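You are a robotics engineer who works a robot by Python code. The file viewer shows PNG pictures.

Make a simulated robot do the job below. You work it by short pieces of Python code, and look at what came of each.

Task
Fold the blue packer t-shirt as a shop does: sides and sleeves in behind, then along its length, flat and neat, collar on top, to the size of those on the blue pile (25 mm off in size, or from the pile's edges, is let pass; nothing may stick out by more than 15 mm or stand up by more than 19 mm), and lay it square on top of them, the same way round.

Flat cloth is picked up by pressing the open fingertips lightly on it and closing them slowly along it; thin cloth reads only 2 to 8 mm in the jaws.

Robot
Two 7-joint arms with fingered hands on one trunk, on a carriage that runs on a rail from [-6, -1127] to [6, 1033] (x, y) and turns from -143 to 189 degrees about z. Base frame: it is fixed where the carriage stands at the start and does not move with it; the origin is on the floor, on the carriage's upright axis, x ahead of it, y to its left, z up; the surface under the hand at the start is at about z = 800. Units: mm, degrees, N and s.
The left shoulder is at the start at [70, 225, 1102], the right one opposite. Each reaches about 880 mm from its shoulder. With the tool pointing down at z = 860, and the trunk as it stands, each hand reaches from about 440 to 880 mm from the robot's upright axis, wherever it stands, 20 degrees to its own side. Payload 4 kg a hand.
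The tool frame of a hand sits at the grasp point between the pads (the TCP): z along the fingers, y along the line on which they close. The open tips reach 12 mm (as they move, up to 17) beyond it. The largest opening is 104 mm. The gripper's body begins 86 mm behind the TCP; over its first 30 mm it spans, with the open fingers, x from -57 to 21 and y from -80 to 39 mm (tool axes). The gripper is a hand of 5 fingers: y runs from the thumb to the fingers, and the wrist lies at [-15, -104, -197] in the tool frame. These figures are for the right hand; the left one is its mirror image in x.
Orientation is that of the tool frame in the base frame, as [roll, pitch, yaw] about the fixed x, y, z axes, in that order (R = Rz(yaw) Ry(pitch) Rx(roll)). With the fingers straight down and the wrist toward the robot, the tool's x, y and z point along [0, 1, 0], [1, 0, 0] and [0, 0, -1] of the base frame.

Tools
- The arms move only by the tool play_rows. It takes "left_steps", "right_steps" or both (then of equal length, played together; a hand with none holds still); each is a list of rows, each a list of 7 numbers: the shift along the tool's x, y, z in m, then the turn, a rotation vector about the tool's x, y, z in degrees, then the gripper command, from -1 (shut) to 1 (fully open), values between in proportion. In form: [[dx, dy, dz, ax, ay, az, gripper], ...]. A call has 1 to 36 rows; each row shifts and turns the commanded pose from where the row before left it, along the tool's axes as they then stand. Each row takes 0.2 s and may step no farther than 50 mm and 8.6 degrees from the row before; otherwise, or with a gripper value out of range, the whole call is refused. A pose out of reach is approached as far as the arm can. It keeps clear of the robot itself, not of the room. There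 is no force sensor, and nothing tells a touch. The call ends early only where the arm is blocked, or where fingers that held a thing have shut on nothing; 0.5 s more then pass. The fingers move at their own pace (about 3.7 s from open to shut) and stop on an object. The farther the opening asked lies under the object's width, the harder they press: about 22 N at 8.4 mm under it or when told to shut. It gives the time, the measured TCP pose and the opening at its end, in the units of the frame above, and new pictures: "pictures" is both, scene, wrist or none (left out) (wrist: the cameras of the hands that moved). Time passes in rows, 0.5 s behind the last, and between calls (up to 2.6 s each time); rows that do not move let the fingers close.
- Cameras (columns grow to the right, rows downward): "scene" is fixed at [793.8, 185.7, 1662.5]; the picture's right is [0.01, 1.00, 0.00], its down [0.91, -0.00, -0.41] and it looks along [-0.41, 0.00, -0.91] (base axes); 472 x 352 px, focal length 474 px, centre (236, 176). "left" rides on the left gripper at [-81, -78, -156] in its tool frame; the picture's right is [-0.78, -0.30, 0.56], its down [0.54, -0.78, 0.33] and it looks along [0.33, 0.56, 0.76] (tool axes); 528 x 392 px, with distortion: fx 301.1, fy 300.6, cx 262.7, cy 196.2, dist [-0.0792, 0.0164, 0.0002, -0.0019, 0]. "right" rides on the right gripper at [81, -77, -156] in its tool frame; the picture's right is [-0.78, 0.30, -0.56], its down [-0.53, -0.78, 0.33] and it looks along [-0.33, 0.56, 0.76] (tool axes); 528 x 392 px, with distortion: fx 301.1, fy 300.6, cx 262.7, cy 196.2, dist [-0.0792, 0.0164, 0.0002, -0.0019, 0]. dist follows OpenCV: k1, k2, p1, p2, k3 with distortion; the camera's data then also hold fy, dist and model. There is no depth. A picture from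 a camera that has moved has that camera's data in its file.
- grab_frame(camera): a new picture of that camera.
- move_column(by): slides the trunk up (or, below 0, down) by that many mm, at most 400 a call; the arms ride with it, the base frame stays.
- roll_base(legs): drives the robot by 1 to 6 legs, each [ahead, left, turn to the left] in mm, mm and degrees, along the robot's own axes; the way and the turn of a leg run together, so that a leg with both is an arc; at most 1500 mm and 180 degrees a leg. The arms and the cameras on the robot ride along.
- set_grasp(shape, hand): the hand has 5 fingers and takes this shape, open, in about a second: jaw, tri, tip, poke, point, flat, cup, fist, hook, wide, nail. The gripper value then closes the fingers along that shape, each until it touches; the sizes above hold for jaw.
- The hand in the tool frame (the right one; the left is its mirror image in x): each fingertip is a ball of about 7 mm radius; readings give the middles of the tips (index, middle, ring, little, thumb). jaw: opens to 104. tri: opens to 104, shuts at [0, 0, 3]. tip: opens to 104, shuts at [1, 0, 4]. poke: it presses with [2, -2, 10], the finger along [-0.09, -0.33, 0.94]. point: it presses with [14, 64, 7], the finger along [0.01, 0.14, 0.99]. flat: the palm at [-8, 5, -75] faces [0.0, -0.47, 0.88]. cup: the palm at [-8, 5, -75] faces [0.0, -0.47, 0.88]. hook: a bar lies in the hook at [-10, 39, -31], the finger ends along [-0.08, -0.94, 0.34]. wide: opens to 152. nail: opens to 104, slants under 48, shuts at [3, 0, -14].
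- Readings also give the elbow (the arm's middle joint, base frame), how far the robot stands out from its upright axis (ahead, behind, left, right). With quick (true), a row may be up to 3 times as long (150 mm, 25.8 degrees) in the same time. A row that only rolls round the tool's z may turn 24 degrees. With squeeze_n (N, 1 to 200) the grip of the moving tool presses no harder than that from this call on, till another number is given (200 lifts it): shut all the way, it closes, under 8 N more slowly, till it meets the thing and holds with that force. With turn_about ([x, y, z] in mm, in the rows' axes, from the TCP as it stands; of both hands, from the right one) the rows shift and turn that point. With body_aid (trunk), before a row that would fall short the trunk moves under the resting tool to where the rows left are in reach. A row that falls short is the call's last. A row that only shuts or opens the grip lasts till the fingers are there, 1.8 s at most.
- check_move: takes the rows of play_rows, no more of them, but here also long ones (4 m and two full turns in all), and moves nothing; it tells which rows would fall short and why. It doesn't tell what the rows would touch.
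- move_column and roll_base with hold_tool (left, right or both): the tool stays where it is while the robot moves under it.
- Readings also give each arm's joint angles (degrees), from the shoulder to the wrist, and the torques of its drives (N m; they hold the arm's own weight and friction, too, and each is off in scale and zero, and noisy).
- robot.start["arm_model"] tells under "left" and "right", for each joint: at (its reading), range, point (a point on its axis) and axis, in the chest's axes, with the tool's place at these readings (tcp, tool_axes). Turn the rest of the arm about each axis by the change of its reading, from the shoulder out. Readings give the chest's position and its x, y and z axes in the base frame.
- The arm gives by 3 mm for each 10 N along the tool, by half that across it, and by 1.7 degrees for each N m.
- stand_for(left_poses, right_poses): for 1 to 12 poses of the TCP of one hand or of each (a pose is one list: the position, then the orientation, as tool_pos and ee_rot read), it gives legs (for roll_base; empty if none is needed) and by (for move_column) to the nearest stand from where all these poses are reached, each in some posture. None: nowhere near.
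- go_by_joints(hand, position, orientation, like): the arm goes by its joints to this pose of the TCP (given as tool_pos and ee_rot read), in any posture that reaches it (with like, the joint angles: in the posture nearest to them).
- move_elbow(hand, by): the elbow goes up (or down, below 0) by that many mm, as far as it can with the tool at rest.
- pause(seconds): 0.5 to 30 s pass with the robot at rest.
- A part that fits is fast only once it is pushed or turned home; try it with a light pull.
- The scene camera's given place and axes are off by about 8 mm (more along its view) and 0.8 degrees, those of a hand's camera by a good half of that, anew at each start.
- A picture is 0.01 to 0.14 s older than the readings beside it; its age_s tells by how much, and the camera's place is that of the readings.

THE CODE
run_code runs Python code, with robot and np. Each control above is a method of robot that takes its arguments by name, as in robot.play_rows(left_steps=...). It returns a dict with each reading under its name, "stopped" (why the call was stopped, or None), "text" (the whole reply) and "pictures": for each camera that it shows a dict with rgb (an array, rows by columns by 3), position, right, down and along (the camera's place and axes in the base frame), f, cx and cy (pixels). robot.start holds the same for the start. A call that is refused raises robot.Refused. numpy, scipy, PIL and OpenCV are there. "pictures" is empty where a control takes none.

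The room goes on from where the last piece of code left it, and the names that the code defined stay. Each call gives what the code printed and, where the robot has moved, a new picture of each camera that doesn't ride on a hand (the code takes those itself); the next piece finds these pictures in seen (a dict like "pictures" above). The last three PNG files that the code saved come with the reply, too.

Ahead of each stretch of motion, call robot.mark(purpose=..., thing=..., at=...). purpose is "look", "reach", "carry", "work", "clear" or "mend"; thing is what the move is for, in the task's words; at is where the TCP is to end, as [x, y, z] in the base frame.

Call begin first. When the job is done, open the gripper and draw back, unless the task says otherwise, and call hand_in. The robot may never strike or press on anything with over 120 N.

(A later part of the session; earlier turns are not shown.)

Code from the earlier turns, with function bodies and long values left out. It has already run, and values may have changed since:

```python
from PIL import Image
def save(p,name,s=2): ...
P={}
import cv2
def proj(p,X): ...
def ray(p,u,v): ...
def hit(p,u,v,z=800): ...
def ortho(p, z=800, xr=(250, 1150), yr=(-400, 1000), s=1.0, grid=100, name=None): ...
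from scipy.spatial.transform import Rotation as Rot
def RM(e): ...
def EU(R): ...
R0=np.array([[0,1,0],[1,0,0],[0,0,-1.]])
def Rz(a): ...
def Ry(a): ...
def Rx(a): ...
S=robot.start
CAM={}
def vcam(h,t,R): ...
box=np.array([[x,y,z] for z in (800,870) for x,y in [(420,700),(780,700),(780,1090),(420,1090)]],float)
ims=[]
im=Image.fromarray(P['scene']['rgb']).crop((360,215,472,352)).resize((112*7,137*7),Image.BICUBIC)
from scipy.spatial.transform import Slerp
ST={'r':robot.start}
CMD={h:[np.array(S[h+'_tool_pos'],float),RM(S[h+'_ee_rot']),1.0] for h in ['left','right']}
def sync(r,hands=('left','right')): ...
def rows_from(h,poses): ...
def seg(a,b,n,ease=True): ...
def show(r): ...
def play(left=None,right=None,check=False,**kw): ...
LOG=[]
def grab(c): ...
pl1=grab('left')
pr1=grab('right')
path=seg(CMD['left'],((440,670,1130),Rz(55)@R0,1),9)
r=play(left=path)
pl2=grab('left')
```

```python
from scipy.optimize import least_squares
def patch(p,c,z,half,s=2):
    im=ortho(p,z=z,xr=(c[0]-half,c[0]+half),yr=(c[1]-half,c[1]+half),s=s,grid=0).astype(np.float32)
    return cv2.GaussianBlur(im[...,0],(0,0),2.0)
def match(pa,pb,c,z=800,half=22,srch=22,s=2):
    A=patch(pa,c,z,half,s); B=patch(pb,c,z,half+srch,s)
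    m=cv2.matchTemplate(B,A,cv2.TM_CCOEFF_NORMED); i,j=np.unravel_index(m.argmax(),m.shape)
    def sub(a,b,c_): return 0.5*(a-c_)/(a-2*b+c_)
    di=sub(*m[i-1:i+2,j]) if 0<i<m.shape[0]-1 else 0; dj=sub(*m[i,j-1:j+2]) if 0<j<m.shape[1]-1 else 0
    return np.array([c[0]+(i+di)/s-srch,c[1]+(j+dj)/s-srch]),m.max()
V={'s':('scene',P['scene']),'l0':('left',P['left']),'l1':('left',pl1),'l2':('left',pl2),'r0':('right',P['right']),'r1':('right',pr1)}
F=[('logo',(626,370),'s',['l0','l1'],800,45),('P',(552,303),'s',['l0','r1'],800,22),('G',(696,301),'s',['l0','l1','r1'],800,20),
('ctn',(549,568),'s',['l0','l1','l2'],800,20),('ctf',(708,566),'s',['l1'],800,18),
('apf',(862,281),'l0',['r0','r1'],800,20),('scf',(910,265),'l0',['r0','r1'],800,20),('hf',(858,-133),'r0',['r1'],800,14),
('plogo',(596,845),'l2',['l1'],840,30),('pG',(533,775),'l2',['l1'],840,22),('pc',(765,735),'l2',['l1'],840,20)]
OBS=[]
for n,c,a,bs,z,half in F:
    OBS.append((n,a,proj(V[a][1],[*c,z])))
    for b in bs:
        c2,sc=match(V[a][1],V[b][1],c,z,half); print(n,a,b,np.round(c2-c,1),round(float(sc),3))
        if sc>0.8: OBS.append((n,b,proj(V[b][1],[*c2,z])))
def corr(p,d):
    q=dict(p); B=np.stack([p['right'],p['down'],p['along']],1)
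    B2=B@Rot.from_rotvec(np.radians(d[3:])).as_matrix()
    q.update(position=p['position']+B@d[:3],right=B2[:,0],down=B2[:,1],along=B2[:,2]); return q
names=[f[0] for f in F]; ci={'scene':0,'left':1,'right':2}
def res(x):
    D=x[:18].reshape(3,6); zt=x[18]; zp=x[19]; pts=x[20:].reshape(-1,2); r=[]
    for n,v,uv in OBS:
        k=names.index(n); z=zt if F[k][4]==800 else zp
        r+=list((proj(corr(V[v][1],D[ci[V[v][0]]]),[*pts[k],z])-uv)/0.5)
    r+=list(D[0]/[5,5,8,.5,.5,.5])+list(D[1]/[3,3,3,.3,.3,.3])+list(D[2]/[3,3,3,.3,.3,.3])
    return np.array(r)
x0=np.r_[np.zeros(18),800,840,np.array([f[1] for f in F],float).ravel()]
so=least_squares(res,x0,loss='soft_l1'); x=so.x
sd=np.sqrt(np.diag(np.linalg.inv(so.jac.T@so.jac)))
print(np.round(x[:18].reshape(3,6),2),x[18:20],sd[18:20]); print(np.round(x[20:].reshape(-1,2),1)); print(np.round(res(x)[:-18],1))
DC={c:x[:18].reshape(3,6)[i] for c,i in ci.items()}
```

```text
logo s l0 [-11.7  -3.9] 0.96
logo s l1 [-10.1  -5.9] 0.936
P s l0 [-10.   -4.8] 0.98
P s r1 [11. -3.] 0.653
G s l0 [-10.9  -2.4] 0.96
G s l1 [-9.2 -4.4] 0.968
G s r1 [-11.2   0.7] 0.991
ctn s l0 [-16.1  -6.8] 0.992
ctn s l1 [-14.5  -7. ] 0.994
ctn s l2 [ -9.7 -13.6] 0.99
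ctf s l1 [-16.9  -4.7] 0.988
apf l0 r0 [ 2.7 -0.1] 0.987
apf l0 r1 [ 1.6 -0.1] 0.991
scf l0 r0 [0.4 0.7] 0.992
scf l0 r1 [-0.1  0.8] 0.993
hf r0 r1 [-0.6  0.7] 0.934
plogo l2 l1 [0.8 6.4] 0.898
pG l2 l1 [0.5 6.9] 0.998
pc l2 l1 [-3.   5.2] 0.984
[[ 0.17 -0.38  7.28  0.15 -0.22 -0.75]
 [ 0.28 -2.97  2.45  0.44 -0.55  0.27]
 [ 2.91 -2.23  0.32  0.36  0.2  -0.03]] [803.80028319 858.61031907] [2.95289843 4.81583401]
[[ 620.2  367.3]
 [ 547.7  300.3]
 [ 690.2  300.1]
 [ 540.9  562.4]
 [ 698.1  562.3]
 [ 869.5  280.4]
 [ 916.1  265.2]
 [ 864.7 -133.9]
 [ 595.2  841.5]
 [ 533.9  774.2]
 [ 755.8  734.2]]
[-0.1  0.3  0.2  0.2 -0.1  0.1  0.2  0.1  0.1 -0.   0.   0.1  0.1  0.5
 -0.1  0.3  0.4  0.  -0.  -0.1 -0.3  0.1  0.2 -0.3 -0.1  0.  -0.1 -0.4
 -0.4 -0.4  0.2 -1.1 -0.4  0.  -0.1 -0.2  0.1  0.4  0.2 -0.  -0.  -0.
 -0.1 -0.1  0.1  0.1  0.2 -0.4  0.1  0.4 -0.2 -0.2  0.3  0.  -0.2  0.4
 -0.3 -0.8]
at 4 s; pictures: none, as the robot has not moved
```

```python
def C(c,p): return corr(p,DC[c])
a=ortho(C('left',pl2),z=856,xr=(380,830),yr=(650,1030),s=2,grid=50)
b=ortho(C('left',pl1),z=856,xr=(380,830),yr=(650,1030),s=2,grid=50)
Image.fromarray(np.hstack([a,b])).save('o1.png')
a=ortho(C('left',pl2),z=803,xr=(380,830),yr=(650,1030),s=2,grid=50)
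b=ortho(C('left',pl1),z=803,xr=(380,830),yr=(650,1030),s=2,grid=50)
Image.fromarray(np.hstack([a,b])).save('o2.png')
im=Image.fromarray(pl2['rgb']).crop((220,55,470,300)); im=im.point(lambda v:min(255,int(255*(v/200)**0.8))).resize((1250,1225),Image.BICUBIC); im.save('z.png')
for n,(c,p),uv in [('hem near',V['s'],(155,313)),('armpit near',V['s'],(572,317)),('sl corner',V['s'],(553,274)),('sl tip',V['s'],(677,206)),('shoulder',V['s'],(807,355)),('neck base',V['s'],(868,474)),('ctn',V['s'],(889,488)),('ctf',V['s'],(920,663)),
   ('hem far',V['r0'],(502,376)),('armpit far',V['r1'],(302,235)),('sl corner far',V['r1'],(347,215)),('shoulder far',V['l1'],(681,133))]:
    print(n,np.round(hit(C(c,p),uv[0]/2-.25,uv[1]/2-.25,804),1))
```

```text
hem near [ 368.9 -134.4  804. ]
armpit near [369.5 283.5 804. ]
sl corner [320.7 265.8 804. ]
sl tip [237.6 399.1 804. ]
shoulder [409.  513.3 804. ]
neck base [530.  553.8 804. ]
ctn [543.3 571.  804. ]
ctf [698.1 571.2 804. ]
hem far [ 865.2 -134.2  804. ]
armpit far [869.1 281.4 804. ]
sl corner far [917.2 262.  804. ]
shoulder far [827.7 510.5 804. ]
at 4 s; pictures: o1.png, o2.png, z.png
```

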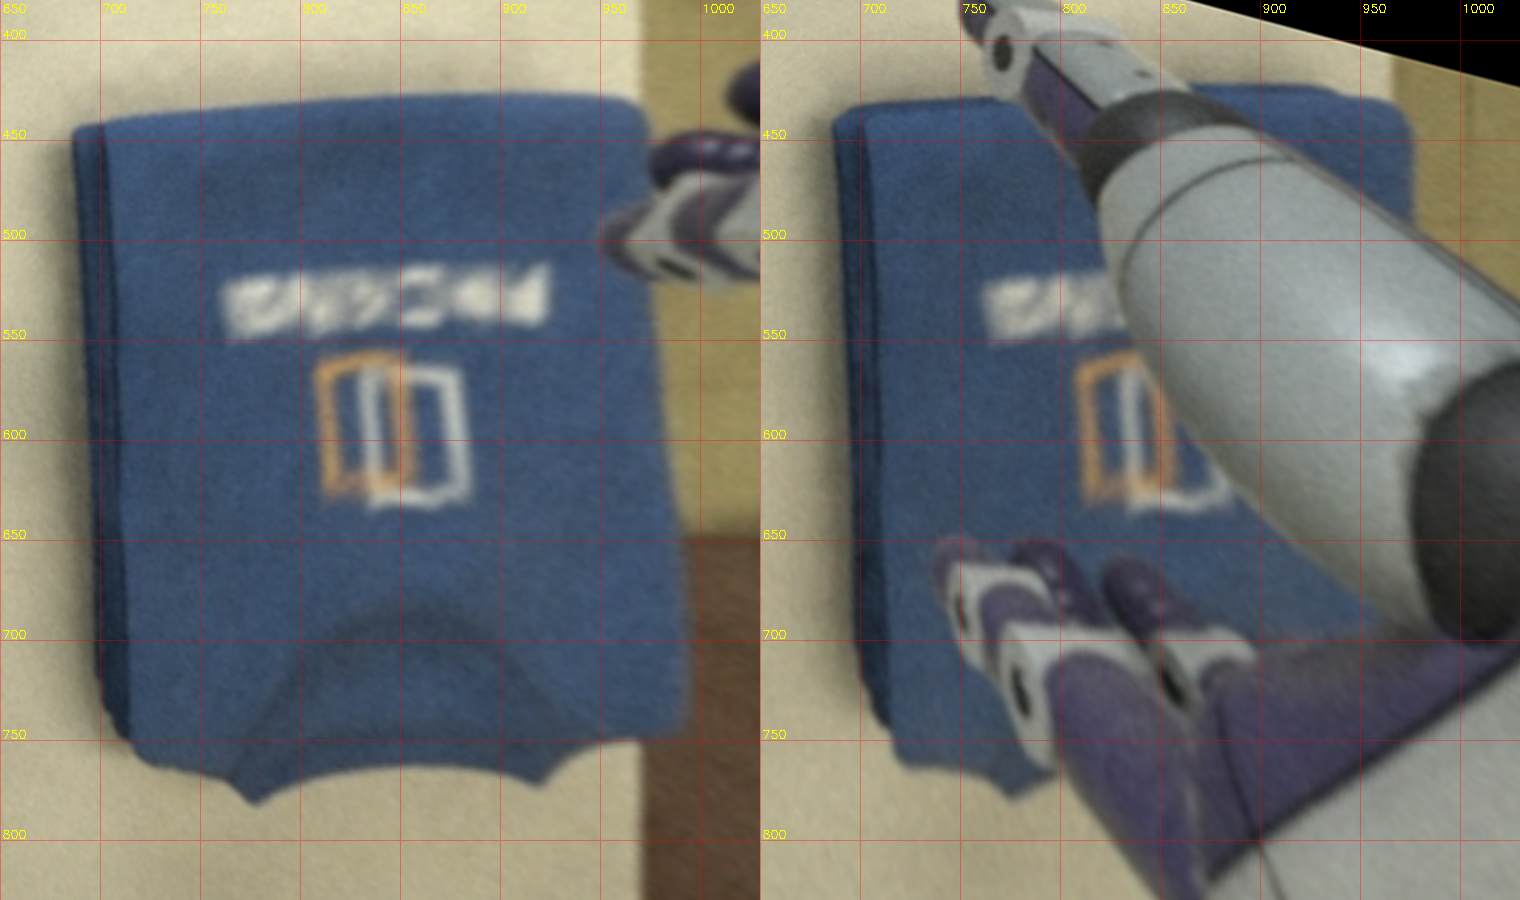

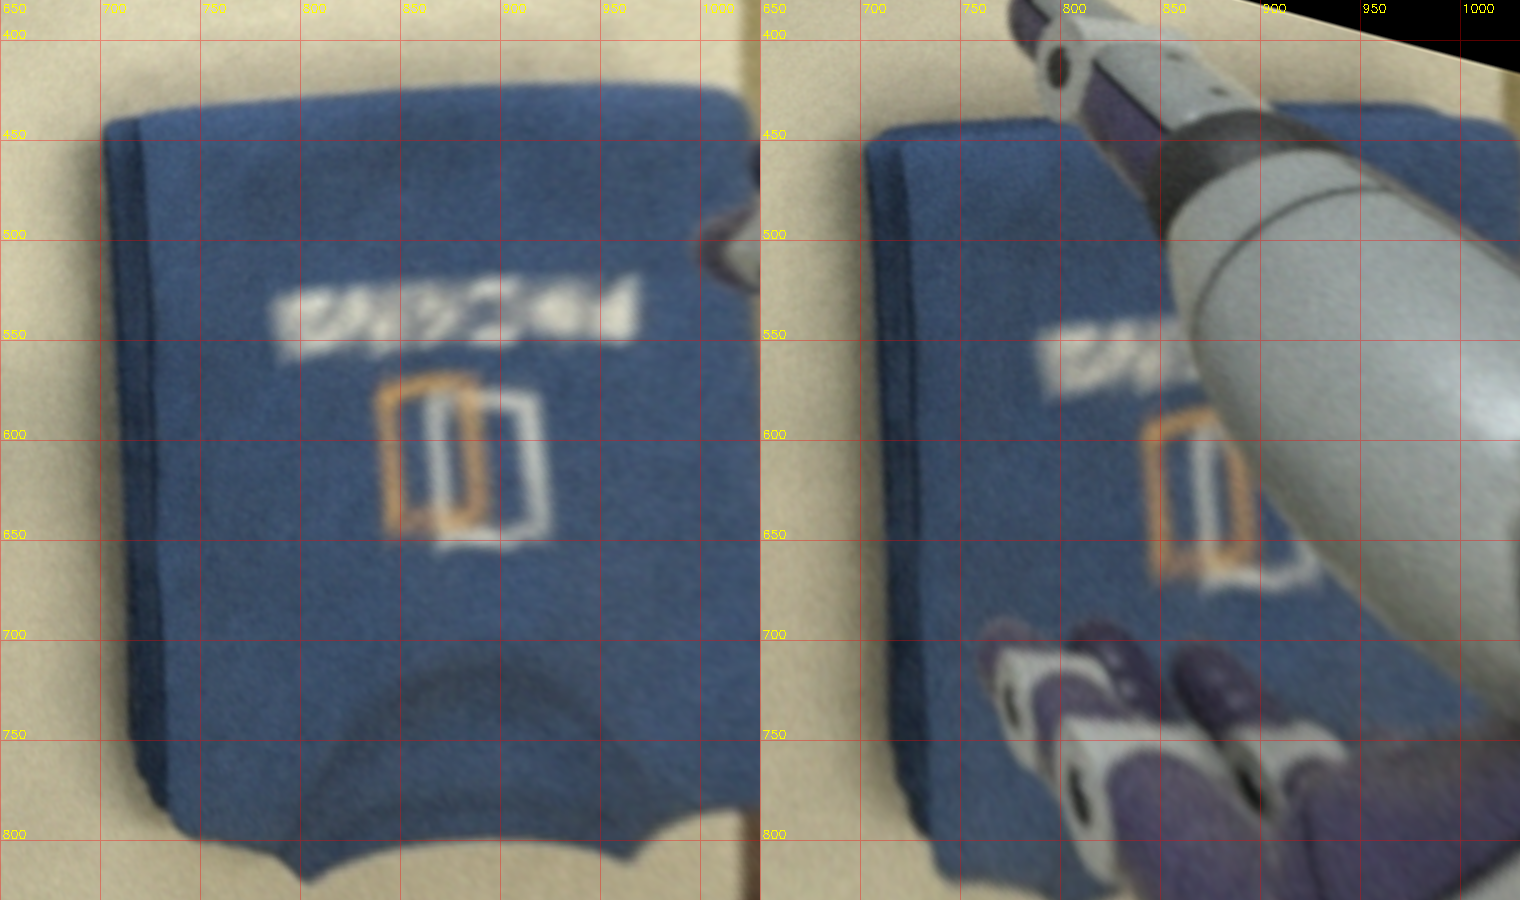

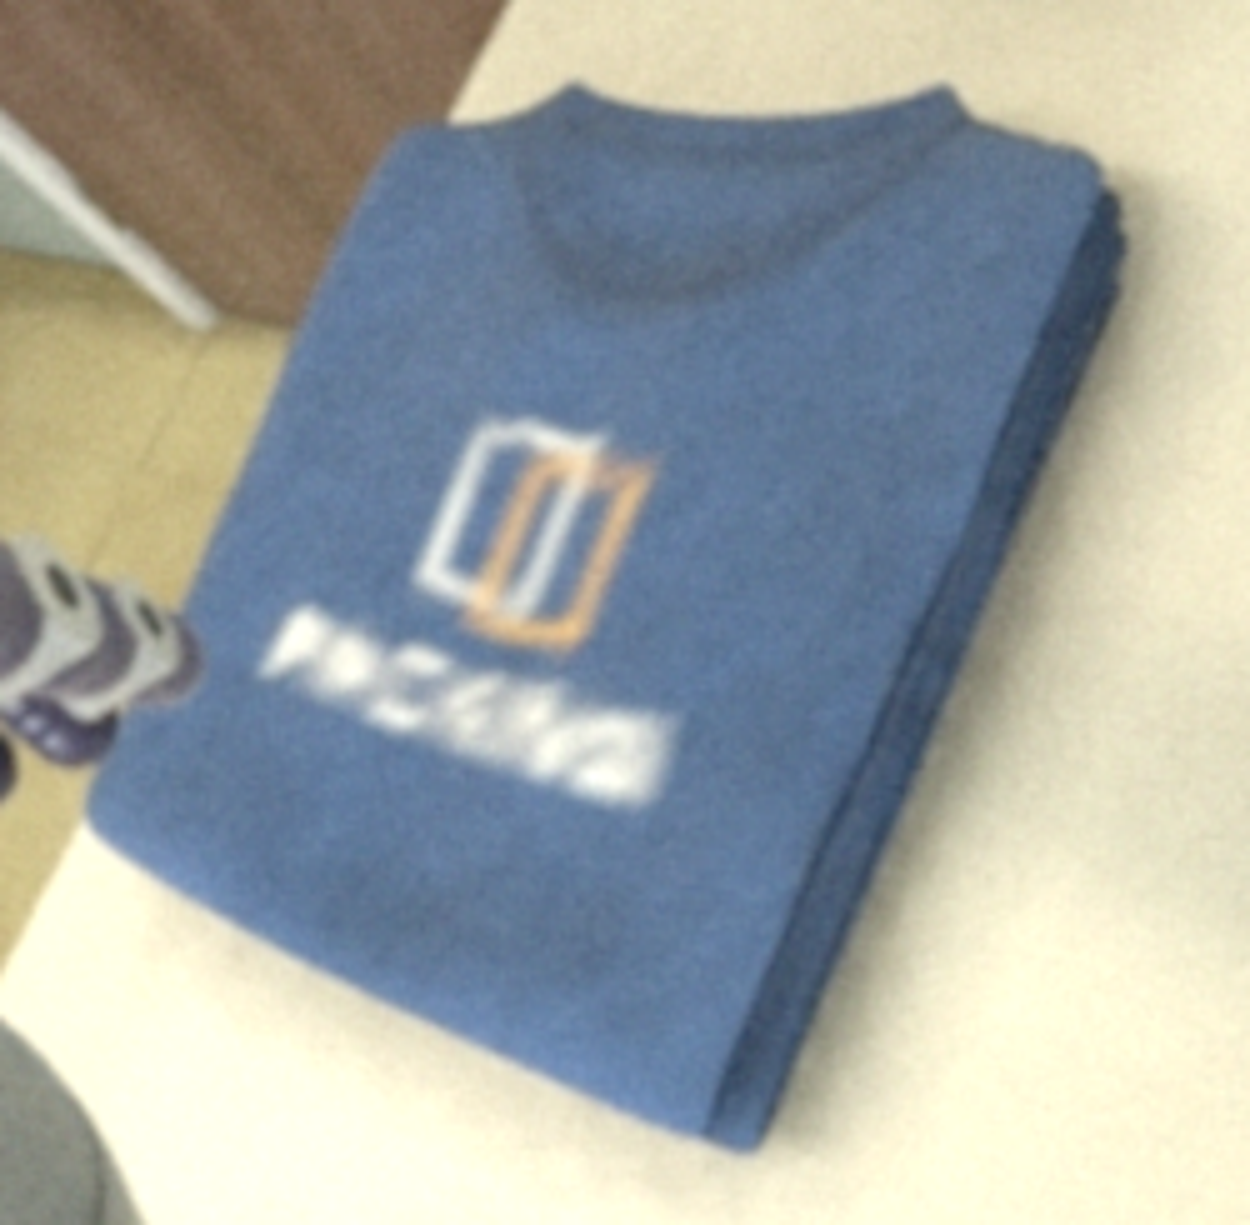

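```python
def RT(tilt,yaw=0): # tilt>0: fingers point forward (tool-y side)
    return Rz(yaw)@Ry(-tilt)@R0
print(RT(20)[:,2])
ZT=803
def both(x,z,tilt,g,yl=508,yr=-108): return (np.array([x,yl,z],float),RT(tilt),g),(np.array([x,yr,z],float),RT(tilt),g)
way=[both(478,880,0,0),both(478,817,0,0),both(520,880,0,-1),both(620,980,0,-1),both(735,1085,0,-1),both(600,960,10,-1),both(450,822,25,-1),both(450,900,10,0),both(720,900,0,0),both(720,817,0,0),both(600,960,0,-1),both(470,1080,0,-1),both(600,950,-10,-1),both(705,822,-20,-1)]
play(left=[w[0] for w in way],right=[w[1] for w in way],check=True);
```

```text
[ 0.34202014  0.         -0.93969262]
left hand would fall short: row 10, 14 (row 10: joint 1, 2 at its end (1 is at the shoulder); short by 32.0 mm and 0.0 degrees; another posture of the arm reaches the last pose; with body_aid the robot looks for a place from which the rows are in reach)
left fingertips at the last pose, as now bent (base frame): [[759.0, 501.0, 800.0], [759.0, 518.0, 799.0], [761.0, 535.0, 802.0], [765.0, 550.0, 821.0], [649.0, 507.0, 841.0]]
right fingertips at the last pose, as now bent (base frame): [[758.0, -103.0, 799.0], [759.0, -120.0, 798.0], [760.0, -137.0, 802.0], [765.0, -152.0, 820.0], [649.0, -109.0, 840.0]]
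at 4 s; pictures: scene
```

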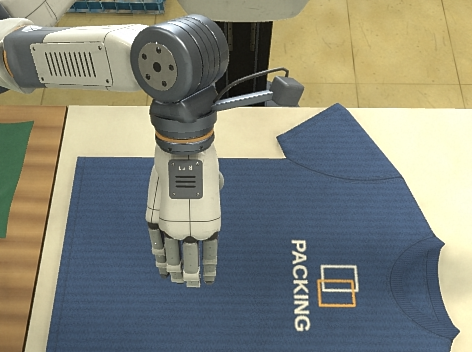

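```python
AM=robot.start['arm_model']
def fk(h,q,chest=None,head=0):
    m=AM[h]; R=np.eye(3); t=np.zeros(3); pts=[]
    for i in range(7):
        a=np.array(m['axis'][i]); a=a/np.linalg.norm(a); p=np.array(m['point'][i])
        pts.append(R@p+t)
        Ri=Rot.from_rotvec(a*np.radians(q[i]-m['at'][i])).as_matrix()
        t=R@(p-Ri@p)+t; R=R@Ri
    T=R@np.array(m['tcp'])+t; Rt=R@np.array(m['tool_axes']).T
    c=np.array(ST['r']['chest position']) if chest is None else np.array(chest,float); H=Rz(head)
    return H@T+c,H@Rt,np.array(pts)@H.T+c
r=ST['r']
for h in ['left','right']:
    T,Rt,pts=fk(h,r[h+'_joint angles']); print(np.round(T,1),np.round(EU(Rt),1),np.round(pts[3]))
def ik(h,t,R,q0,chest=None,head=0,ez=None,w=0.02):
    rg=np.array(AM[h]['range']); mid=rg.mean(1); half=(rg[:,1]-rg[:,0])/2
    def f(q):
        T,Rt,pts=fk(h,q,chest,head)
        e=[*(T-t),*(Rot.from_matrix(R.T@Rt).as_rotvec(degrees=True)*5)]
        e+=list(w*30*((q-mid)/half)**3) if ez is None else [0.2*(pts[3][2]-ez)]
        return e
    s=least_squares(f,np.clip(q0,rg[:,0]+1,rg[:,1]-1),bounds=(rg[:,0],rg[:,1]),max_nfev=60)
    T,Rt,pts=fk(h,s.x,chest,head)
    return s.x,np.linalg.norm(s.fun[:6]),pts[3],np.min(np.minimum(s.x-rg[:,0],rg[:,1]-s.x))
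for cz in (1102,1200):
  print('chest',cz)
  for k,h in enumerate(['left','right']):
    q=np.array(S['left_joint angles']) if h=='left' else np.array(S['right_joint angles'])
    for w_ in way:
        q,e,el,mg=ik(h,w_[k][0],w_[k][1],q,chest=[1,197,cz]); print(h,w_[k][0],np.round(q),round(e,1),np.round(el),round(mg))
```

```text
[ 439.8  669.9 1130.4] [-180.    -0.   145.2] [  80.  720. 1265.]
[ 608.4  149.4 1095.3] [1.80e+02 1.00e-01 8.99e+01] [ 389. -135. 1163.]
chest 1102
left [478. 508. 880.] [ 57.  78. -59. 129.  55. -69.  54.] 0.0 [ 149.  751. 1064.] 15
left [478. 508. 817.] [ 46.  76. -59. 127.  45. -63.  57.] 0.0 [ 147.  748. 1042.] 17
left [520. 508. 880.] [ 63.  73. -64. 121.  56. -69.  51.] 0.0 [ 181.  741. 1056.] 23
left [620. 508. 980.] [ 83.  58. -68.  98.  66. -77.  38.] 0.0 [ 265.  701. 1086.] 38
left [ 735.  508. 1085.] [ 98.  36. -69.  58.  69. -80.  19.] 0.0 [ 352.  609. 1148.] 35
left [600. 508. 960.] [ 78.  67. -70. 111.  56. -67.  48.] 0.0 [ 222.  726. 1078.] 33
left [450. 508. 822.] [ 11.  87. -46. 139.  -9. -52.  93.] 0.0 [  91.  761. 1073.] 5
left [450. 508. 900.] [ 31.  87. -36. 140.  44. -62.  63.] 0.0 [  99.  761. 1087.] 4
left [720. 508. 900.] [ 67.  39. -49.  73.  50. -74.  23.] 0.0 [ 326.  626. 1006.] 41
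left [720. 508. 817.] [ 64.  41. -59.  71.  52. -61.  27.] 0.0 [315. 633. 993.] 54
left [600. 508. 960.] [ 80.  61. -67. 104.  64. -76.  41.] 0.0 [ 249.  712. 1078.] 39
left [ 470.  508. 1080.] [112.  74. -80. 122.  84. -88.  47.] 0.0 [ 173.  744. 1147.] 22
left [600. 508. 950.] [ 93.  58. -83.  95.  76. -77.  38.] 0.0 [ 268.  699. 1113.] 38
left [705. 508. 822.] [ 79.  33. -77.  50.  73. -73.  17.] 0.0 [ 361.  592. 1049.] 42
right [ 478. -108.  880.] [  74.   79.  -77.  130. -125.   67. -123.] 0.0 [ 155. -358. 1082.] 14
right [ 478. -108.  817.] [  61.   77.  -76.  127. -136.   61. -119.] 0.0 [ 157. -355. 1060.] 17
right [ 520. -108.  880.] [  80.   73.  -83.  121. -123.   65. -125.] 0.0 [ 187. -348. 1084.] 23
right [ 620. -108.  980.] [  99.   59.  -90.   99. -108.   69. -137.] 0.0 [ 259. -310. 1133.] 35
right [ 735. -108. 1085.] [ 109.   37.  -92.   59.  -96.   71. -158.] 0.0 [ 338. -219. 1192.] 14
right [ 600. -108.  960.] [  93.   67.  -88.  112. -123.   62. -128.] 0.0 [ 222. -333. 1111.] 32
right [ 450. -108.  822.] [ -21.   36.    9.  140. -164.   57. -154.] 0.0 [  -6. -232.  840.] 0
right [ 450. -108.  900.] [   7.   76.   -8.  141. -136.   71. -125.] 0.0 [ 101. -358. 1022.] 3
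right [ 720. -108.  900.] [  67.   39.  -50.   74. -130.   74. -156.] 0.0 [ 327. -232. 1008.] 16
right [ 720. -108.  817.] [  72.   43.  -75.   71. -122.   56. -147.] 0.0 [ 321. -248. 1028.] 25
right [ 600. -108.  960.] [  95.   62.  -87.  104. -111.   69. -135.] 0.0 [ 246. -320. 1119.] 37
right [ 470. -108. 1080.] [ 114.   74.  -83.  122.  -96.   88. -132.] 0.0 [ 175. -348. 1152.] 22
right [ 600. -108.  950.] [  99.   57.  -93.   95. -101.   74. -140.] 0.0 [ 268. -304. 1134.] 32
right [ 705. -108.  822.] [  85.   33.  -92.   51.  -95.   68. -161.] 0.0 [ 365. -199. 1078.] 11
chest 1200
left [478. 508. 880.] [ 13.  63. -24. 125.  38. -70.  45.] 0.0 [ 124.  722. 1047.] 19
left [478. 508. 817.] [ 14.  64. -37. 119.  30. -59.  51.] 0.0 [ 125.  723. 1050.] 25
left [520. 508. 880.] [ 29.  64. -40. 117.  40. -66.  46.] 0.0 [ 164.  721. 1065.] 27
left [620. 508. 980.] [ 54.  53. -44. 100.  50. -77.  34.] 0.0 [ 255.  685. 1085.] 38
left [ 735.  508. 1085.] [ 75.  34. -43.  66.  49. -83.  17.] 0.0 [ 354.  602. 1140.] 32
left [600. 508. 960.] [ 55.  64. -58. 110.  42. -61.  49.] 0.0 [ 211.  720. 1114.] 34
left [450. 508. 822.] [  3.  75. -49. 127. -26. -48.  97.] 0.0 [  89.  746. 1097.] 17
left [450. 508. 900.] [ 18.  82. -43. 135.  22. -55.  70.] 0.0 [ 104.  757. 1145.] 9
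left [720. 508. 900.] [ 58.  38. -50.  70.  46. -63.  23.] 0.0 [ 312.  620. 1064.] 52
left [720. 508. 817.] [ 54.  36. -55.  63.  46. -52.  24.] 0.0 [ 308.  609. 1043.] 59
left [600. 508. 960.] [ 65.  61. -66. 104.  55. -67.  44.] 0.0 [ 237.  711. 1132.] 40
left [ 470.  508. 1080.] [ 89.  79. -73. 129.  72. -79.  51.] 0.0 [ 154.  752. 1204.] 15
left [600. 508. 950.] [ 76.  58. -77.  96.  66. -70.  40.] 0.0 [ 264.  699. 1155.] 45
left [705. 508. 822.] [ 68.  28. -68.  41.  66. -66.  12.] 0.0 [ 360.  565. 1092.] 39
right [ 478. -108.  880.] [  63.   76.  -85.  125. -142.   57. -115.] 0.0 [ 164. -353. 1155.] 19
right [ 478. -108.  817.] [  42.   71.  -71.  119. -151.   54. -115.] 0.0 [ 161. -344. 1109.] 13
right [ 520. -108.  880.] [  59.   70.  -77.  117. -138.   58. -121.] 0.0 [ 188. -341. 1135.] 26
right [ 620. -108.  980.] [  81.   60.  -83.  100. -120.   63. -134.] 0.0 [ 257. -312. 1175.] 38
right [ 735. -108. 1085.] [  98.   42.  -89.   67. -104.   65. -152.] 0.0 [ 336. -240. 1236.] 20
right [ 600. -108.  960.] [  77.   66.  -86.  111. -136.   54. -121.] 0.0 [ 222. -332. 1167.] 28
right [ 450. -108.  822.] [ -25.   21.    9.  127. -164.   41. -172.] 2.9 [ -43. -150.  903.] 0
right [ 450. -108.  900.] [  -8.   59.   -6.  135. -154.   66. -135.] 0.0 [  65. -320. 1024.] 9
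right [ 720. -108.  900.] [  55.   35.  -43.   70. -138.   66. -159.] 0.0 [ 312. -214. 1048.] 13
right [ 720. -108.  817.] [  59.   38.  -67.   63. -130.   49. -151.] 0.0 [ 315. -223. 1065.] 21
right [ 600. -108.  960.] [  78.   62.  -82.  104. -123.   62. -132.] 0.0 [ 243. -320. 1165.] 40
right [ 470. -108. 1080.] [  95.   79.  -79.  129. -108.   78. -128.] 0.0 [ 157. -357. 1211.] 15
right [ 600. -108.  950.] [  88.   58.  -93.   96. -110.   64. -137.] 0.0 [ 269. -305. 1191.] 35
right [ 705. -108.  822.] [  76.   29.  -92.   42.  -96.   59. -165.] 0.0 [ 369. -175. 1125.] 7
at 4 s; pictures: none, as the robot has not moved
```

```python
qL=np.array([60,60,-60,100,55,-70,40.]); qRf=np.array([80,60,-80,100,-120,65,-135.])
for cz in (1180,1280):
 for head,yb in [(30,-50),(45,-150),(50,-250),(60,-300)]:
  for z in (817,1190):
    out=[]
    for h,q0,x in [('left',qL,470),('right',qL,700),('right',qRf,700)]:
        q,e,el,mg=ik(h,np.array([x,218,z]),RT(0,90),q0,chest=[0,yb,cz],head=head); out.append(f"{h[0]} {np.round(q)} e{e:.0f} m{mg:.0f}")
    print(cz,head,yb,z,' | '.join(out))
for cz in (1180,1280):
  for x,z,tl in [(780,1220,0),(600,1040,10),(440,872,25)]:
    out=[]
    for h,q0,y in [('left',qL,960),('right',qL,730),('right',qRf,730)]:
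        q,e,el,mg=ik(h,np.array([x,y,z]),RT(tl,2.7),q0,chest=[0,845,cz],head=0); out.append(f"{h[0]} {np.round(q)} e{e:.0f} m{mg:.0f}")
    print(cz,x,z,' | '.join(out))
```

```text
1180 30 -50 817 l [  73.    2.  -97.   78.   50. -107.  137.] e0 m8 | r [ 69.  10. -57.  26.  86. -60. -58.] e0 m24 | r [  95.   20. -135.   71.  -90.   10. -172.] e95 m0
1180 30 -50 1190 l [ 133.   -2. -113.   74.  107. -104.  121.] e0 m11 | r [106.   2. -49.   7.  80. -88. -51.] e2 m5 | r [ 106.   30.  -85.   77.  -90.   63. -172.] e132 m0
1180 45 -150 817 l [ 73.  -9. -97.  60.  45. -96. 118.] e0 m14 | r [ 68.  20. -59.  28.  88. -56. -52.] e0 m26 | r [  92.   31. -130.   68.  -90.   15. -172.] e84 m0
1180 45 -150 1190 l [ 123.  -11. -105.   55.   92. -103.  102.] e0 m12 | r [107.  11. -63.   7.  89. -85. -46.] e1 m5 | r [ 108.   38.  -89.   73.  -90.   64. -172.] e115 m0
1180 50 -250 817 l [ 71. -12. -87.  44.  35. -86. 101.] e0 m11 | r [ 74.  10. -69.   7. 102. -50. -58.] e27 m5 | r [  87.   27. -122.   57.  -90.   19. -172.] e96 m0
1180 50 -250 1190 l [ 115.  -15.  -98.   36.   79. -100.   85.] e0 m8 | r [106.  10. -64.   7.  88. -77. -42.] e35 m5 | r [ 109.   33.  -93.   62.  -90.   59. -172.] e121 m0
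1180 60 -300 817 l [ 72. -23. -90.  28.  38. -73.  91.] e26 m0 | r [ 73.  18. -60.   7.  94. -50. -57.] e26 m5 | r [  87.   35. -121.   56.  -90.   20. -172.] e92 m0
1180 60 -300 1190 l [112. -23. -90.  27.  70. -92.  76.] e32 m0 | r [105.  18. -48.   7.  70. -78. -41.] e33 m5 | r [ 111.   41.  -96.   62.  -90.   60. -172.] e117 m0
1280 30 -50 817 l [  55.   -1.  -88.   66.   29. -103.  129.] e0 m12 | r [ 66.   2. -75.   7. 112. -50. -76.] e20 m5 | r [  85.   15. -141.   61.  -90.    1. -172.] e97 m0
1280 30 -50 1190 l [ 123.   -0. -112.   83.   99. -101.  132.] e0 m14 | r [ 92.  15. -65.  36.  94. -78. -40.] e0 m34 | r [ 106.   32. -101.   81.  -90.   48. -172.] e119 m0
1280 45 -150 817 l [ 56. -14. -84.  44.  21. -88. 110.] e0 m9 | r [ 65.  11. -68.   7. 108. -47. -71.] e18 m5 | r [  82.   25. -134.   58.  -90.    6. -172.] e88 m0
1280 45 -150 1190 l [ 115.   -9. -107.   65.   87.  -98.  113.] e0 m14 | r [ 92.  25. -64.  37.  90. -77. -35.] e0 m35 | r [ 106.   40. -101.   77.  -90.   51. -172.] e102 m0
1280 50 -250 817 l [ 62. -23. -90.  16.  32. -69.  98.] e2 m0 | r [ 66.   9. -60.   7.  97. -41. -64.] e54 m5 | r [  78.   22. -126.   47.  -90.   10. -172.] e104 m0
1280 50 -250 1190 l [ 107.  -10. -101.   50.   75.  -96.   96.] e0 m13 | r [ 97.  10. -58.   7.  84. -72. -46.] e17 m5 | r [ 104.   34. -101.   65.  -90.   49. -172.] e108 m0
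1280 60 -300 817 l [ 62. -23. -90.  23.  29. -63.  95.] e48 m0 | r [ 65.  17. -62.   7. 102. -40. -62.] e53 m5 | r [  77.   30. -123.   46.  -90.   11. -172.] e101 m0
1280 60 -300 1190 l [102. -23. -90.  30.  63. -90.  81.] e17 m0 | r [ 98.  19. -61.   7.  85. -72. -44.] e16 m5 | r [ 106.   42. -104.   65.  -90.   50. -172.] e103 m0
1180 780 1220 l [109.   0. -74.  19.  67. -79.  21.] e0 m17 | r [109.   1. -72.  19.  69. -78.  15.] e0 m17 | r [ 111.    2.  -89.   19.  -94.   75. -164.] e0 m8
1180 600 1040 l [ 91.  39. -85. 111.  47. -83.  76.] e0 m32 | r [ 91.  41. -85. 111.  49. -78.  71.] e0 m33 | r [ 101.   41.  -97.  111. -128.   72. -104.] e0 m33
1180 440 872 l [ 21.  38. -62. 137. -22. -90.  69.] e0 m7 | r [ 17.  40. -58. 138. -20. -82.  65.] e0 m6 | r [ 106.   12. -147.  138. -164.   93.  -33.] e21 m0
1280 780 1220 l [ 99.  11. -79.  43.  66. -74.  35.] e0 m34 | r [ 98.  12. -78.  43.  68. -73.  29.] e0 m35 | r [ 104.   13.  -94.   43.  -98.   67. -149.] e0 m23
1280 600 1040 l [ 76.  38. -84. 110.  33. -79.  78.] e0 m34 | r [ 73.  40. -81. 111.  33. -75.  71.] e0 m33 | r [  89.   40. -101.  111. -142.   67.  -97.] e0 m22
1280 440 872 l [  8.  36. -60. 123. -34. -73.  75.] e0 m21 | r [ 11.  40. -62. 124. -31. -69.  76.] e0 m20 | r [  91.    7. -147.  123. -164.   94.  -33.] e49 m0
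at 4 s; pictures: none, as the robot has not moved
```

```python
robot.mark(purpose='reach',thing='blue packer t-shirt, near fold line at hem and shoulder',at=[478,-108,910])
r=robot.move_column(by=65); sync(r); show(r)
e0=[float(v) for v in EU(R0)]
qn,e,el,mg=ik('left',np.array([478,508,910.]),R0,np.array([45,70,-50,125,50,-70,50.]),ez=1080); print(np.round(qn),el,mg)
try:
    r=robot.go_by_joints(hand='right',position=[478,-108,910],orientation=e0,like=[float(v) for v in qn]); sync(r); show(r)
except robot.Refused as ex: print('refused',ex)
```

```text
t 5.5 stopped None
left [440.4, 668.9, 1195.0] [180.0, -0.1, 144.8] w 103.5 cmd [ 440.4  668.9 1195. ] q [3.3, 117.2, 19.2, 110.3, 87.2, -93.1, 77.8] tau [6.48, 17.61, 4.6, -2.96, -0.39, 0.09, -0.16] elb [82.0, 721.0, 1328.0]
right [608.8, 148.5, 1159.5] [180.0, 0.0, 89.7] w 103.7 cmd [ 608.8  148.5 1159.5] q [99.9, 21.4, -70.4, 88.6, -115.6, 97.6, -118.8] tau [18.68, -0.48, 6.67, 0.0, -0.63, -0.32, -0.08] elb [388.0, -136.0, 1228.0]
base [2.4, 199.0, 0.1] [1.4, 196.8, 1166.0]
[ 31.  73. -37. 128.  48. -71.  51.] [ 142.54058247  743.59197329 1080.        ] 15.655030995836114
t 9.9 stopped None
left [440.0, 668.9, 1195.7] [180.0, -0.1, 144.8] w 103.5 cmd [ 440.   668.9 1195.7] q [3.3, 117.2, 19.2, 110.4, 87.1, -93.1, 77.9] tau [6.01, 17.57, 4.33, -2.79, -0.45, 0.19, -0.12] elb [82.0, 721.0, 1329.0]
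right [477.7, -107.3, 909.8] [-180.0, -0.1, 89.9] w 103.7 cmd [ 477.7 -107.3  909.8] q [31.1, 71.1, -36.1, 128.7, 47.2, -72.8, 50.7] tau [9.45, 8.43, 5.57, 2.23, -0.55, 0.43, -0.04] elb [147.0, -346.0, 1071.0]
base [2.4, 199.0, 0.1] [1.0, 196.8, 1166.7]
at 10 s; pictures: scene
```

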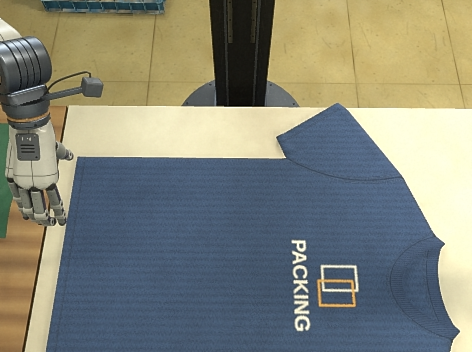

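```python
pl3=grab('left')
robot.mark(purpose='reach',thing='blue packer t-shirt, near fold line at the shoulder',at=[478,508,910])
r=robot.go_by_joints(hand='left',position=[478,508,910],orientation=e0,like=[float(v) for v in qn]); sync(r); show(r)
pl4=grab('left'); pr4=grab('right'); ps4=grab('scene')
save(pl4,'l.png'); save(pr4,'r.png'); save(ps4,'s.png',3)
way=[both(478,817,0,0),both(520,880,0,-1),both(620,980,0,-1),both(735,1085,0,-1),both(600,960,10,-1),both(450,822,25,-1),both(450,900,10,0),both(720,900,0,0),both(720,817,0,0),both(600,960,0,-1),both(470,1080,0,-1),both(600,950,-10,-1),both(705,822,-20,-1)]
play(left=[w[0] for w in way],right=[w[1] for w in way],check=True);
```

```text
t 12.2 stopped None
left [477.7, 507.7, 910.0] [180.0, 0.0, 90.1] w 103.7 cmd [477.7 507.7 910. ] q [30.3, 72.9, -35.7, 128.4, 47.9, -71.1, 50.5] tau [7.52, 13.64, 4.93, 0.76, -0.25, 0.6, -0.07] elb [142.0, 743.0, 1079.0]
right [478.0, -107.3, 910.1] [179.9, 0.0, 90.0] w 103.7 cmd [ 478.  -107.3  910.1] q [31.1, 71.0, -36.1, 128.6, 47.0, -72.7, 50.7] tau [8.02, 8.9, 5.83, 2.67, -0.52, 0.44, 0.01] elb [147.0, -346.0, 1072.0]
base [2.4, 199.0, 0.1] [0.9, 196.8, 1167.5]
every row is in reach
left fingertips at the last pose, as now bent (base frame): [[759.0, 502.0, 799.0], [759.0, 519.0, 798.0], [762.0, 536.0, 801.0], [765.0, 551.0, 820.0], [649.0, 508.0, 840.0]]
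right fingertips at the last pose, as now bent (base frame): [[758.0, -103.0, 799.0], [759.0, -120.0, 797.0], [760.0, -137.0, 801.0], [765.0, -152.0, 820.0], [649.0, -109.0, 840.0]]
at 12 s; pictures: scene, l.png, r.png, s.png
```

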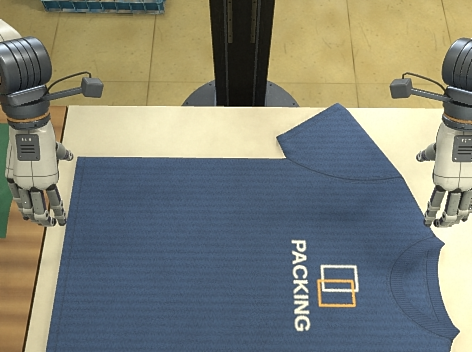

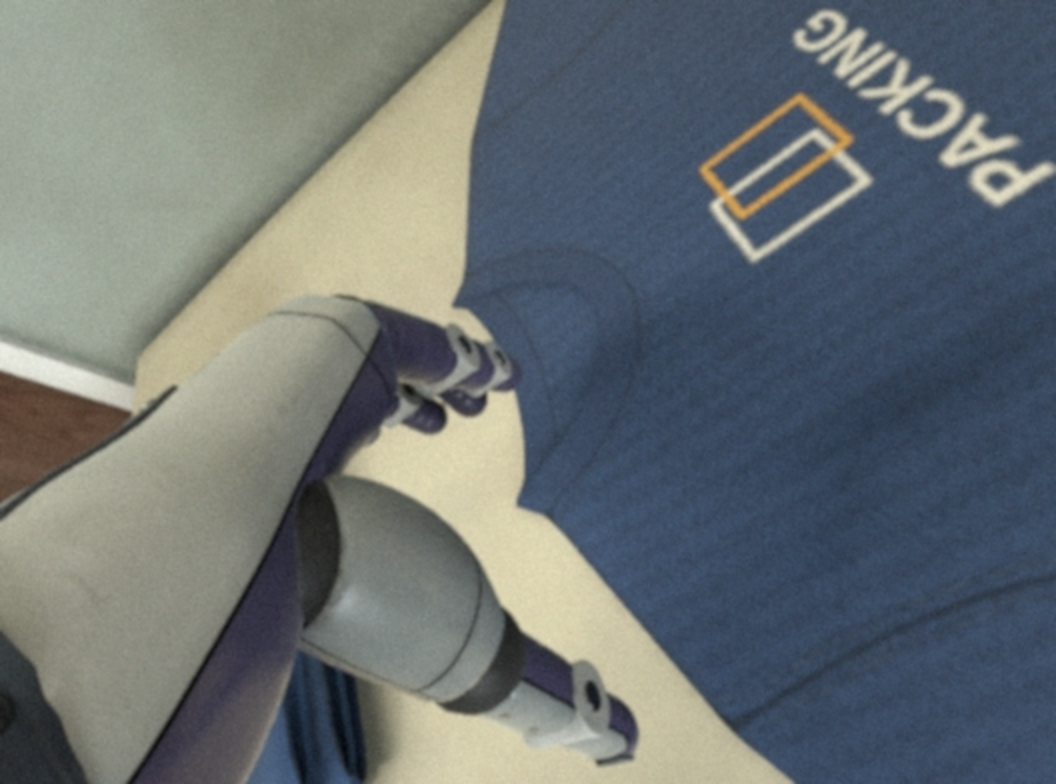

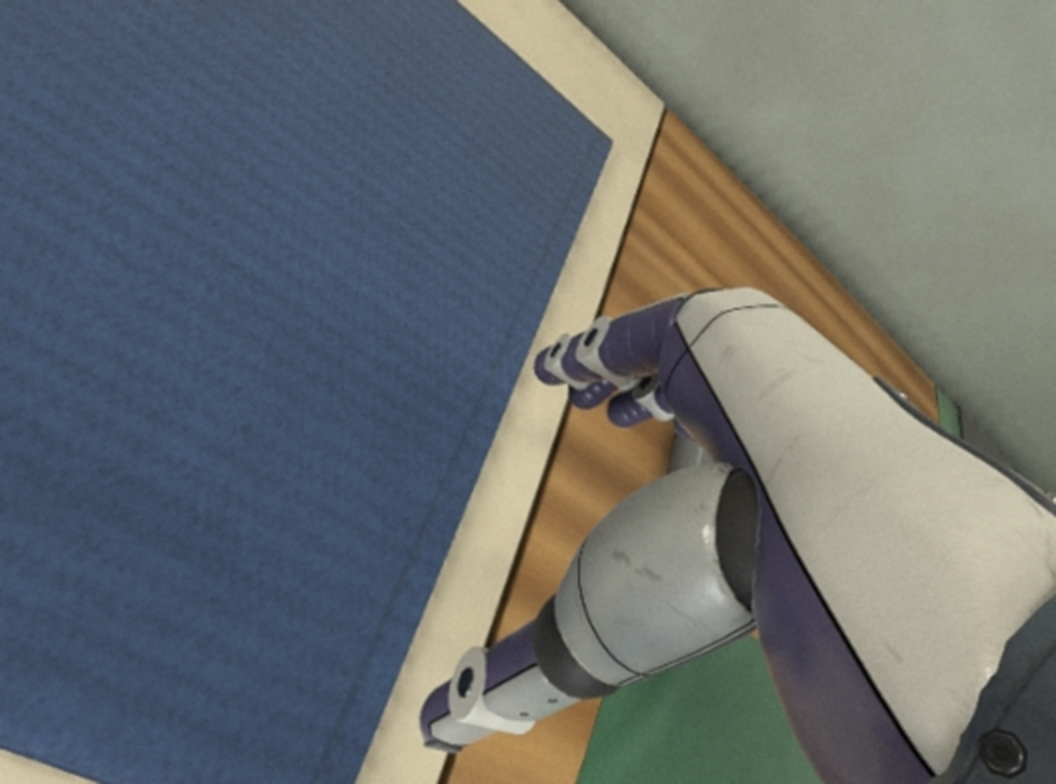

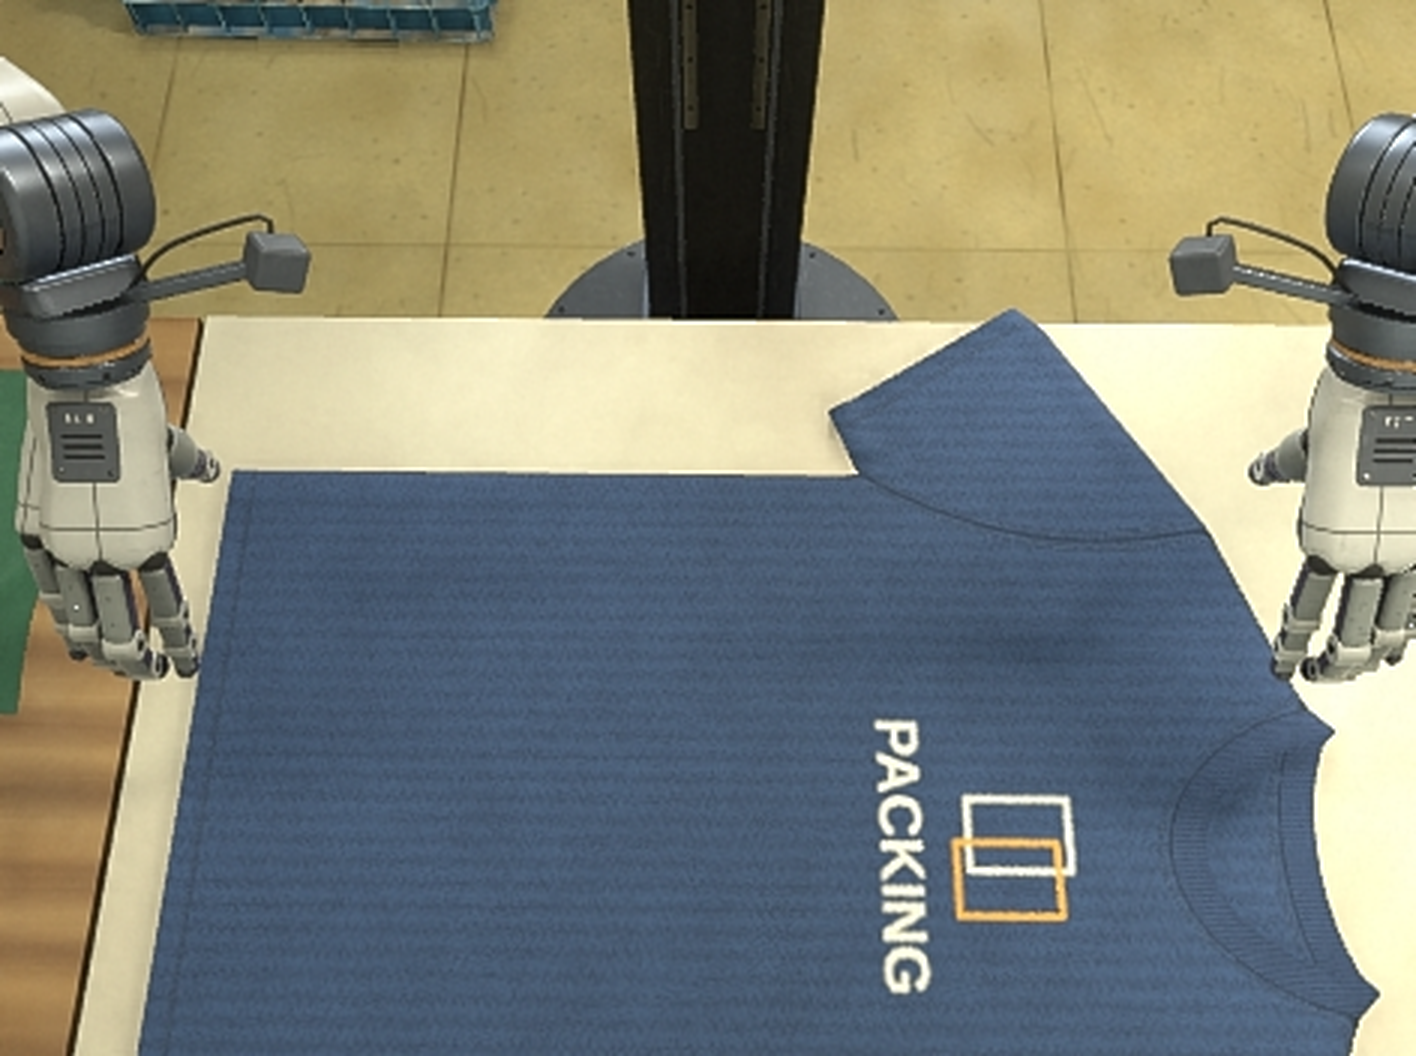

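```python
V.update(l3=('left',pl3),l4=('left',pl4),r4=('right',pr4))
VC={k:C(*v) for k,v in V.items()}
F=[('logo',(620,367),'s',['l0','l1','l4'],800,45),('P',(547,300),'s',['l0','l4'],800,18),('G',(690,300),'s',['l0','l1','r1','l4'],800,20),
('ctn',(541,563),'s',['l0','l1','l2','l3','l4'],800,20),('ctf',(698,563),'s',['l1','l4'],800,16),
('apf',(869,281),'l0',['r0','r1'],800,20),('scf',(916,265),'l0',['r0','r1'],800,20),('hf',(865,-134),'r0',['r1','r4'],800,14),
('plogo',(596,842),'l2',['l3'],840,40),('pG',(534,774),'l2',['l1','l3'],840,22),('pc',(770,777),'l2',['l3'],840,20),('pc2',(765,920),'l2',['l3'],840,20)]
OBS=[]
for n,c,a,bs,z,half in F:
    z=803 if z==800 else 856
    OBS.append((n,a,proj(VC[a],[*c,z])))
    for b in bs:
        c2,sc=match(VC[a],VC[b],c,z,half,srch=10); print(n,a,b,np.round(c2-c,1),round(float(sc),3))
        if sc>0.85: OBS.append((n,b,proj(VC[b],[*c2,z])))
# edge points on straight edges
def edgepts(p,a,b,z=803,n=8,w=12):
    a=np.array(a,float); b=np.array(b,float); d=(b-a)/np.linalg.norm(b-a); nn=np.array([-d[1],d[0]]); out=[]
    for s in np.linspace(0,1,n):
        c=a+(b-a)*s; ts=np.arange(-w,w+.01,.25); prof=0
        for o in (-4,-2,0,2,4):
            X=np.c_[c+o*d+ts[:,None]*nn,np.full(len(ts),z)]; uv=proj(p,X).astype(np.float32)
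            prof=prof+cv2.remap(p['rgb'][...,0].astype(np.float32),uv[None,:,0],uv[None,:,1],cv2.INTER_LINEAR)[0]
        lo,hi=prof[:12].mean(),prof[-12:].mean(); f=(prof-lo)/(hi-lo); t=w-f.sum()*.25+.125
        out.append(proj(p,[*(c+t*nn),z]))
    return out
LN=[]
for nme,v,a,b in [('hem','s',(385,-134),(715,-134)),('hem','r0',(540,-134),(845,-134)),('hem','r4',(420,-134),(845,-134)),
                  ('near','s',(369,-115),(369,260)),('far','r0',(866,-115),(868,255)),('far','r1',(866,-60),(868,255)),('far','l0',(868,180),(868,255)),('far','r4',(866,-115),(866,0))]:
    pts=edgepts(VC[v],a,b,n=5); print(nme,v,np.round([hit(VC[v],*u,803)[:2] for u in pts],1).tolist())
    LN+=[(nme,v,u) for u in pts]
names=[f[0] for f in F]; ln=['hem','near','far']
def res(x):
    D=x[:18].reshape(3,6); zt=x[18]; zp=x[19]; L=x[20:26].reshape(3,2); pts=x[26:].reshape(-1,2); r=[]
    cc={k:corr(v[1],D[ci[v[0]]]) for k,v in V.items()}
    for n,v,uv in OBS:
        k=names.index(n); z=zt if F[k][4]==800 else zp
        r+=list((proj(cc[v],[*pts[k],z])-uv)/0.5)
    for n,v,uv in LN:
        X=hit(cc[v],*uv,zt); a,b=L[ln.index(n)]
        r.append(((X[1]-a-b*(X[0]-600)/100) if n=='hem' else (X[0]-a-b*X[1]/100))/1.2)
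    r+=list(D[0]/[5,5,8,.5,.5,.5])+list(D[1]/[3,3,3,.3,.3,.3])+list(D[2]/[3,3,3,.3,.3,.3])
    return np.array(r)
x0=np.r_[np.zeros(18),800,850,-134,0,369,0,866,0,np.array([f[1] for f in F],float).ravel()]
so=least_squares(res,x0,loss='soft_l1'); x=so.x
sd=np.sqrt(np.diag(np.linalg.inv(so.jac.T@so.jac)))
print(np.round(x[:18].reshape(3,6),2),x[18:20],sd[18:20]); print(np.round(x[20:].reshape(-1,2),1)); print(np.round(res(x)[:-18],1))
DC={c:x[:18].reshape(3,6)[i] for c,i in ci.items()}
```

```text
logo s l0 [ 1.2 -0.2] 0.966
logo s l1 [ 0.9 -0.7] 0.941
logo s l4 [ 1.8 -0.8] 0.986
P s l0 [0.8 0. ] 0.979
P s l4 [ 1.3 -0.7] 0.948
G s l0 [ 1.2 -0.3] 0.962
G s l1 [ 0.8 -0.7] 0.97
G s r1 [0.2 0.3] 0.993
G s l4 [ 1.9 -1. ] 0.946
ctn s l0 [ 0.4 -0.2] 0.992
ctn s l1 [ 0.2 -0.1] 0.994
ctn s l2 [ 0.1 -0.4] 0.99
ctn s l3 [-0.5 -1.3] 0.994
ctn s l4 [0.6 0.3] 0.995
ctf s l1 [-0.3 -0.4] 0.987
ctf s l4 [ 0.9 -0.1] 0.981
apf l0 r0 [ 1.3 -0.5] 0.987
apf l0 r1 [ 1.  -0.8] 0.991
scf l0 r0 [-1.5  1. ] 0.992
scf l0 r1 [-1.3  0.5] 0.993
hf r0 r1 [ 0.1 -0.1] 0.937
hf r0 r4 [3.1 0.4] 0.997
plogo l2 l3 [ 0.4 -0.9] 0.996
pG l2 l1 [1.1 0.6] 0.998
pG l2 l3 [ 0.2 -0.7] 0.999
pc l2 l3 [ 1.3 -0.7] 0.997
pc2 l2 l3 [ 1.4 -0.1] 0.999
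hem s [[385.0, -135.7], [467.5, -135.5], [550.0, -135.8], [632.5, -136.1], [715.0, -136.0]]
hem r0 [[540.0, -135.9], [616.3, -135.6], [692.6, -136.0], [768.8, -136.0], [845.1, -136.5]]
hem r4 [[420.0, -135.1], [526.2, -135.4], [632.5, -76.5], [738.7, -136.3], [845.0, -135.9]]
near s [[368.7, -115.0], [368.5, -21.2], [368.8, 72.5], [369.0, 166.3], [369.5, 260.0]]
far r0 [[866.4, -115.1], [867.0, -22.5], [867.6, 70.0], [868.1, 162.5], [868.7, 255.0]]
far r1 [[866.7, -60.1], [866.8, 18.7], [867.6, 97.5], [867.8, 176.2], [868.2, 255.0]]
far l0 [[866.5, 180.0], [866.7, 198.8], [866.7, 217.5], [867.2, 236.3], [867.2, 255.0]]
far r4 [[868.9, -115.0], [869.0, -86.3], [869.3, -57.5], [869.7, -28.8], [869.7, -0.0]]
[[-0.71 -0.28  7.3   0.18 -0.16 -0.79]
 [-0.09 -2.22  1.76  0.58 -0.57  0.22]
 [ 3.52 -1.69  0.94  0.47  0.12 -0.03]] [805.37549755 859.0715141 ] [2.60309408 4.32751512]
[[-1.346e+02 -1.000e-01]
 [ 3.697e+02  1.000e-01]
 [ 8.657e+02  4.000e-01]
 [ 6.204e+02  3.666e+02]
 [ 5.472e+02  3.001e+02]
 [ 6.901e+02  2.998e+02]
 [ 5.408e+02  5.625e+02]
 [ 6.975e+02  5.623e+02]
 [ 8.689e+02  2.801e+02]
 [ 9.134e+02  2.655e+02]
 [ 8.640e+02 -1.323e+02]
 [ 5.960e+02  8.406e+02]
 [ 5.341e+02  7.730e+02]
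 [ 7.698e+02  7.760e+02]
 [ 7.651e+02  9.189e+02]]
[-0.1  0.4  0.2  0.2  0.  -0.1 -0.   0.2  0.2 -0.   0.2  0.  -0.  -0.1
 -0.2  0.2  0.2  0.4 -0.   0.2  0.6 -0.2  0.1  0.5  0.1 -0.3 -0.4  0.5
  0.5 -0.3  0.3  0.5 -0.6 -0.6 -0.1 -0.4 -0.1 -0.4 -0.2 -0.3 -0.2 -0.
  0.4 -0.6 -0.6 -0.3  0.2 -0.1  0.4  1.4  0.2 -0.4  0.3 -0.  -0.2 -0.4
  0.6  0.3 -0.2  0.1  0.4 -0.2 -0.5  0.2  0.2 -0.2  0.3 -0.  -0.5 -0.
  0.6 -0.7 -0.7  0.8  0.3 -0.7 -0.3  0.7 -0.1  0.1 -0.  -0.2  0.1 -0.3
  0.  -0.1  0.  -0.2 -0.  -0.1 48.7 -0.4  0.1  0.2 -0.2 -0.  -0.1  0.2
 -0.1  0.   0.2  0.3  0.4 -0.  -0.2  0.2 -0.   0.  -0.4 -0.3 -0.4 -0.
 -0.1 -0.1 -0.2  0.1  0.3  0.2]
at 12 s; pictures: none, as the robot has not moved
```

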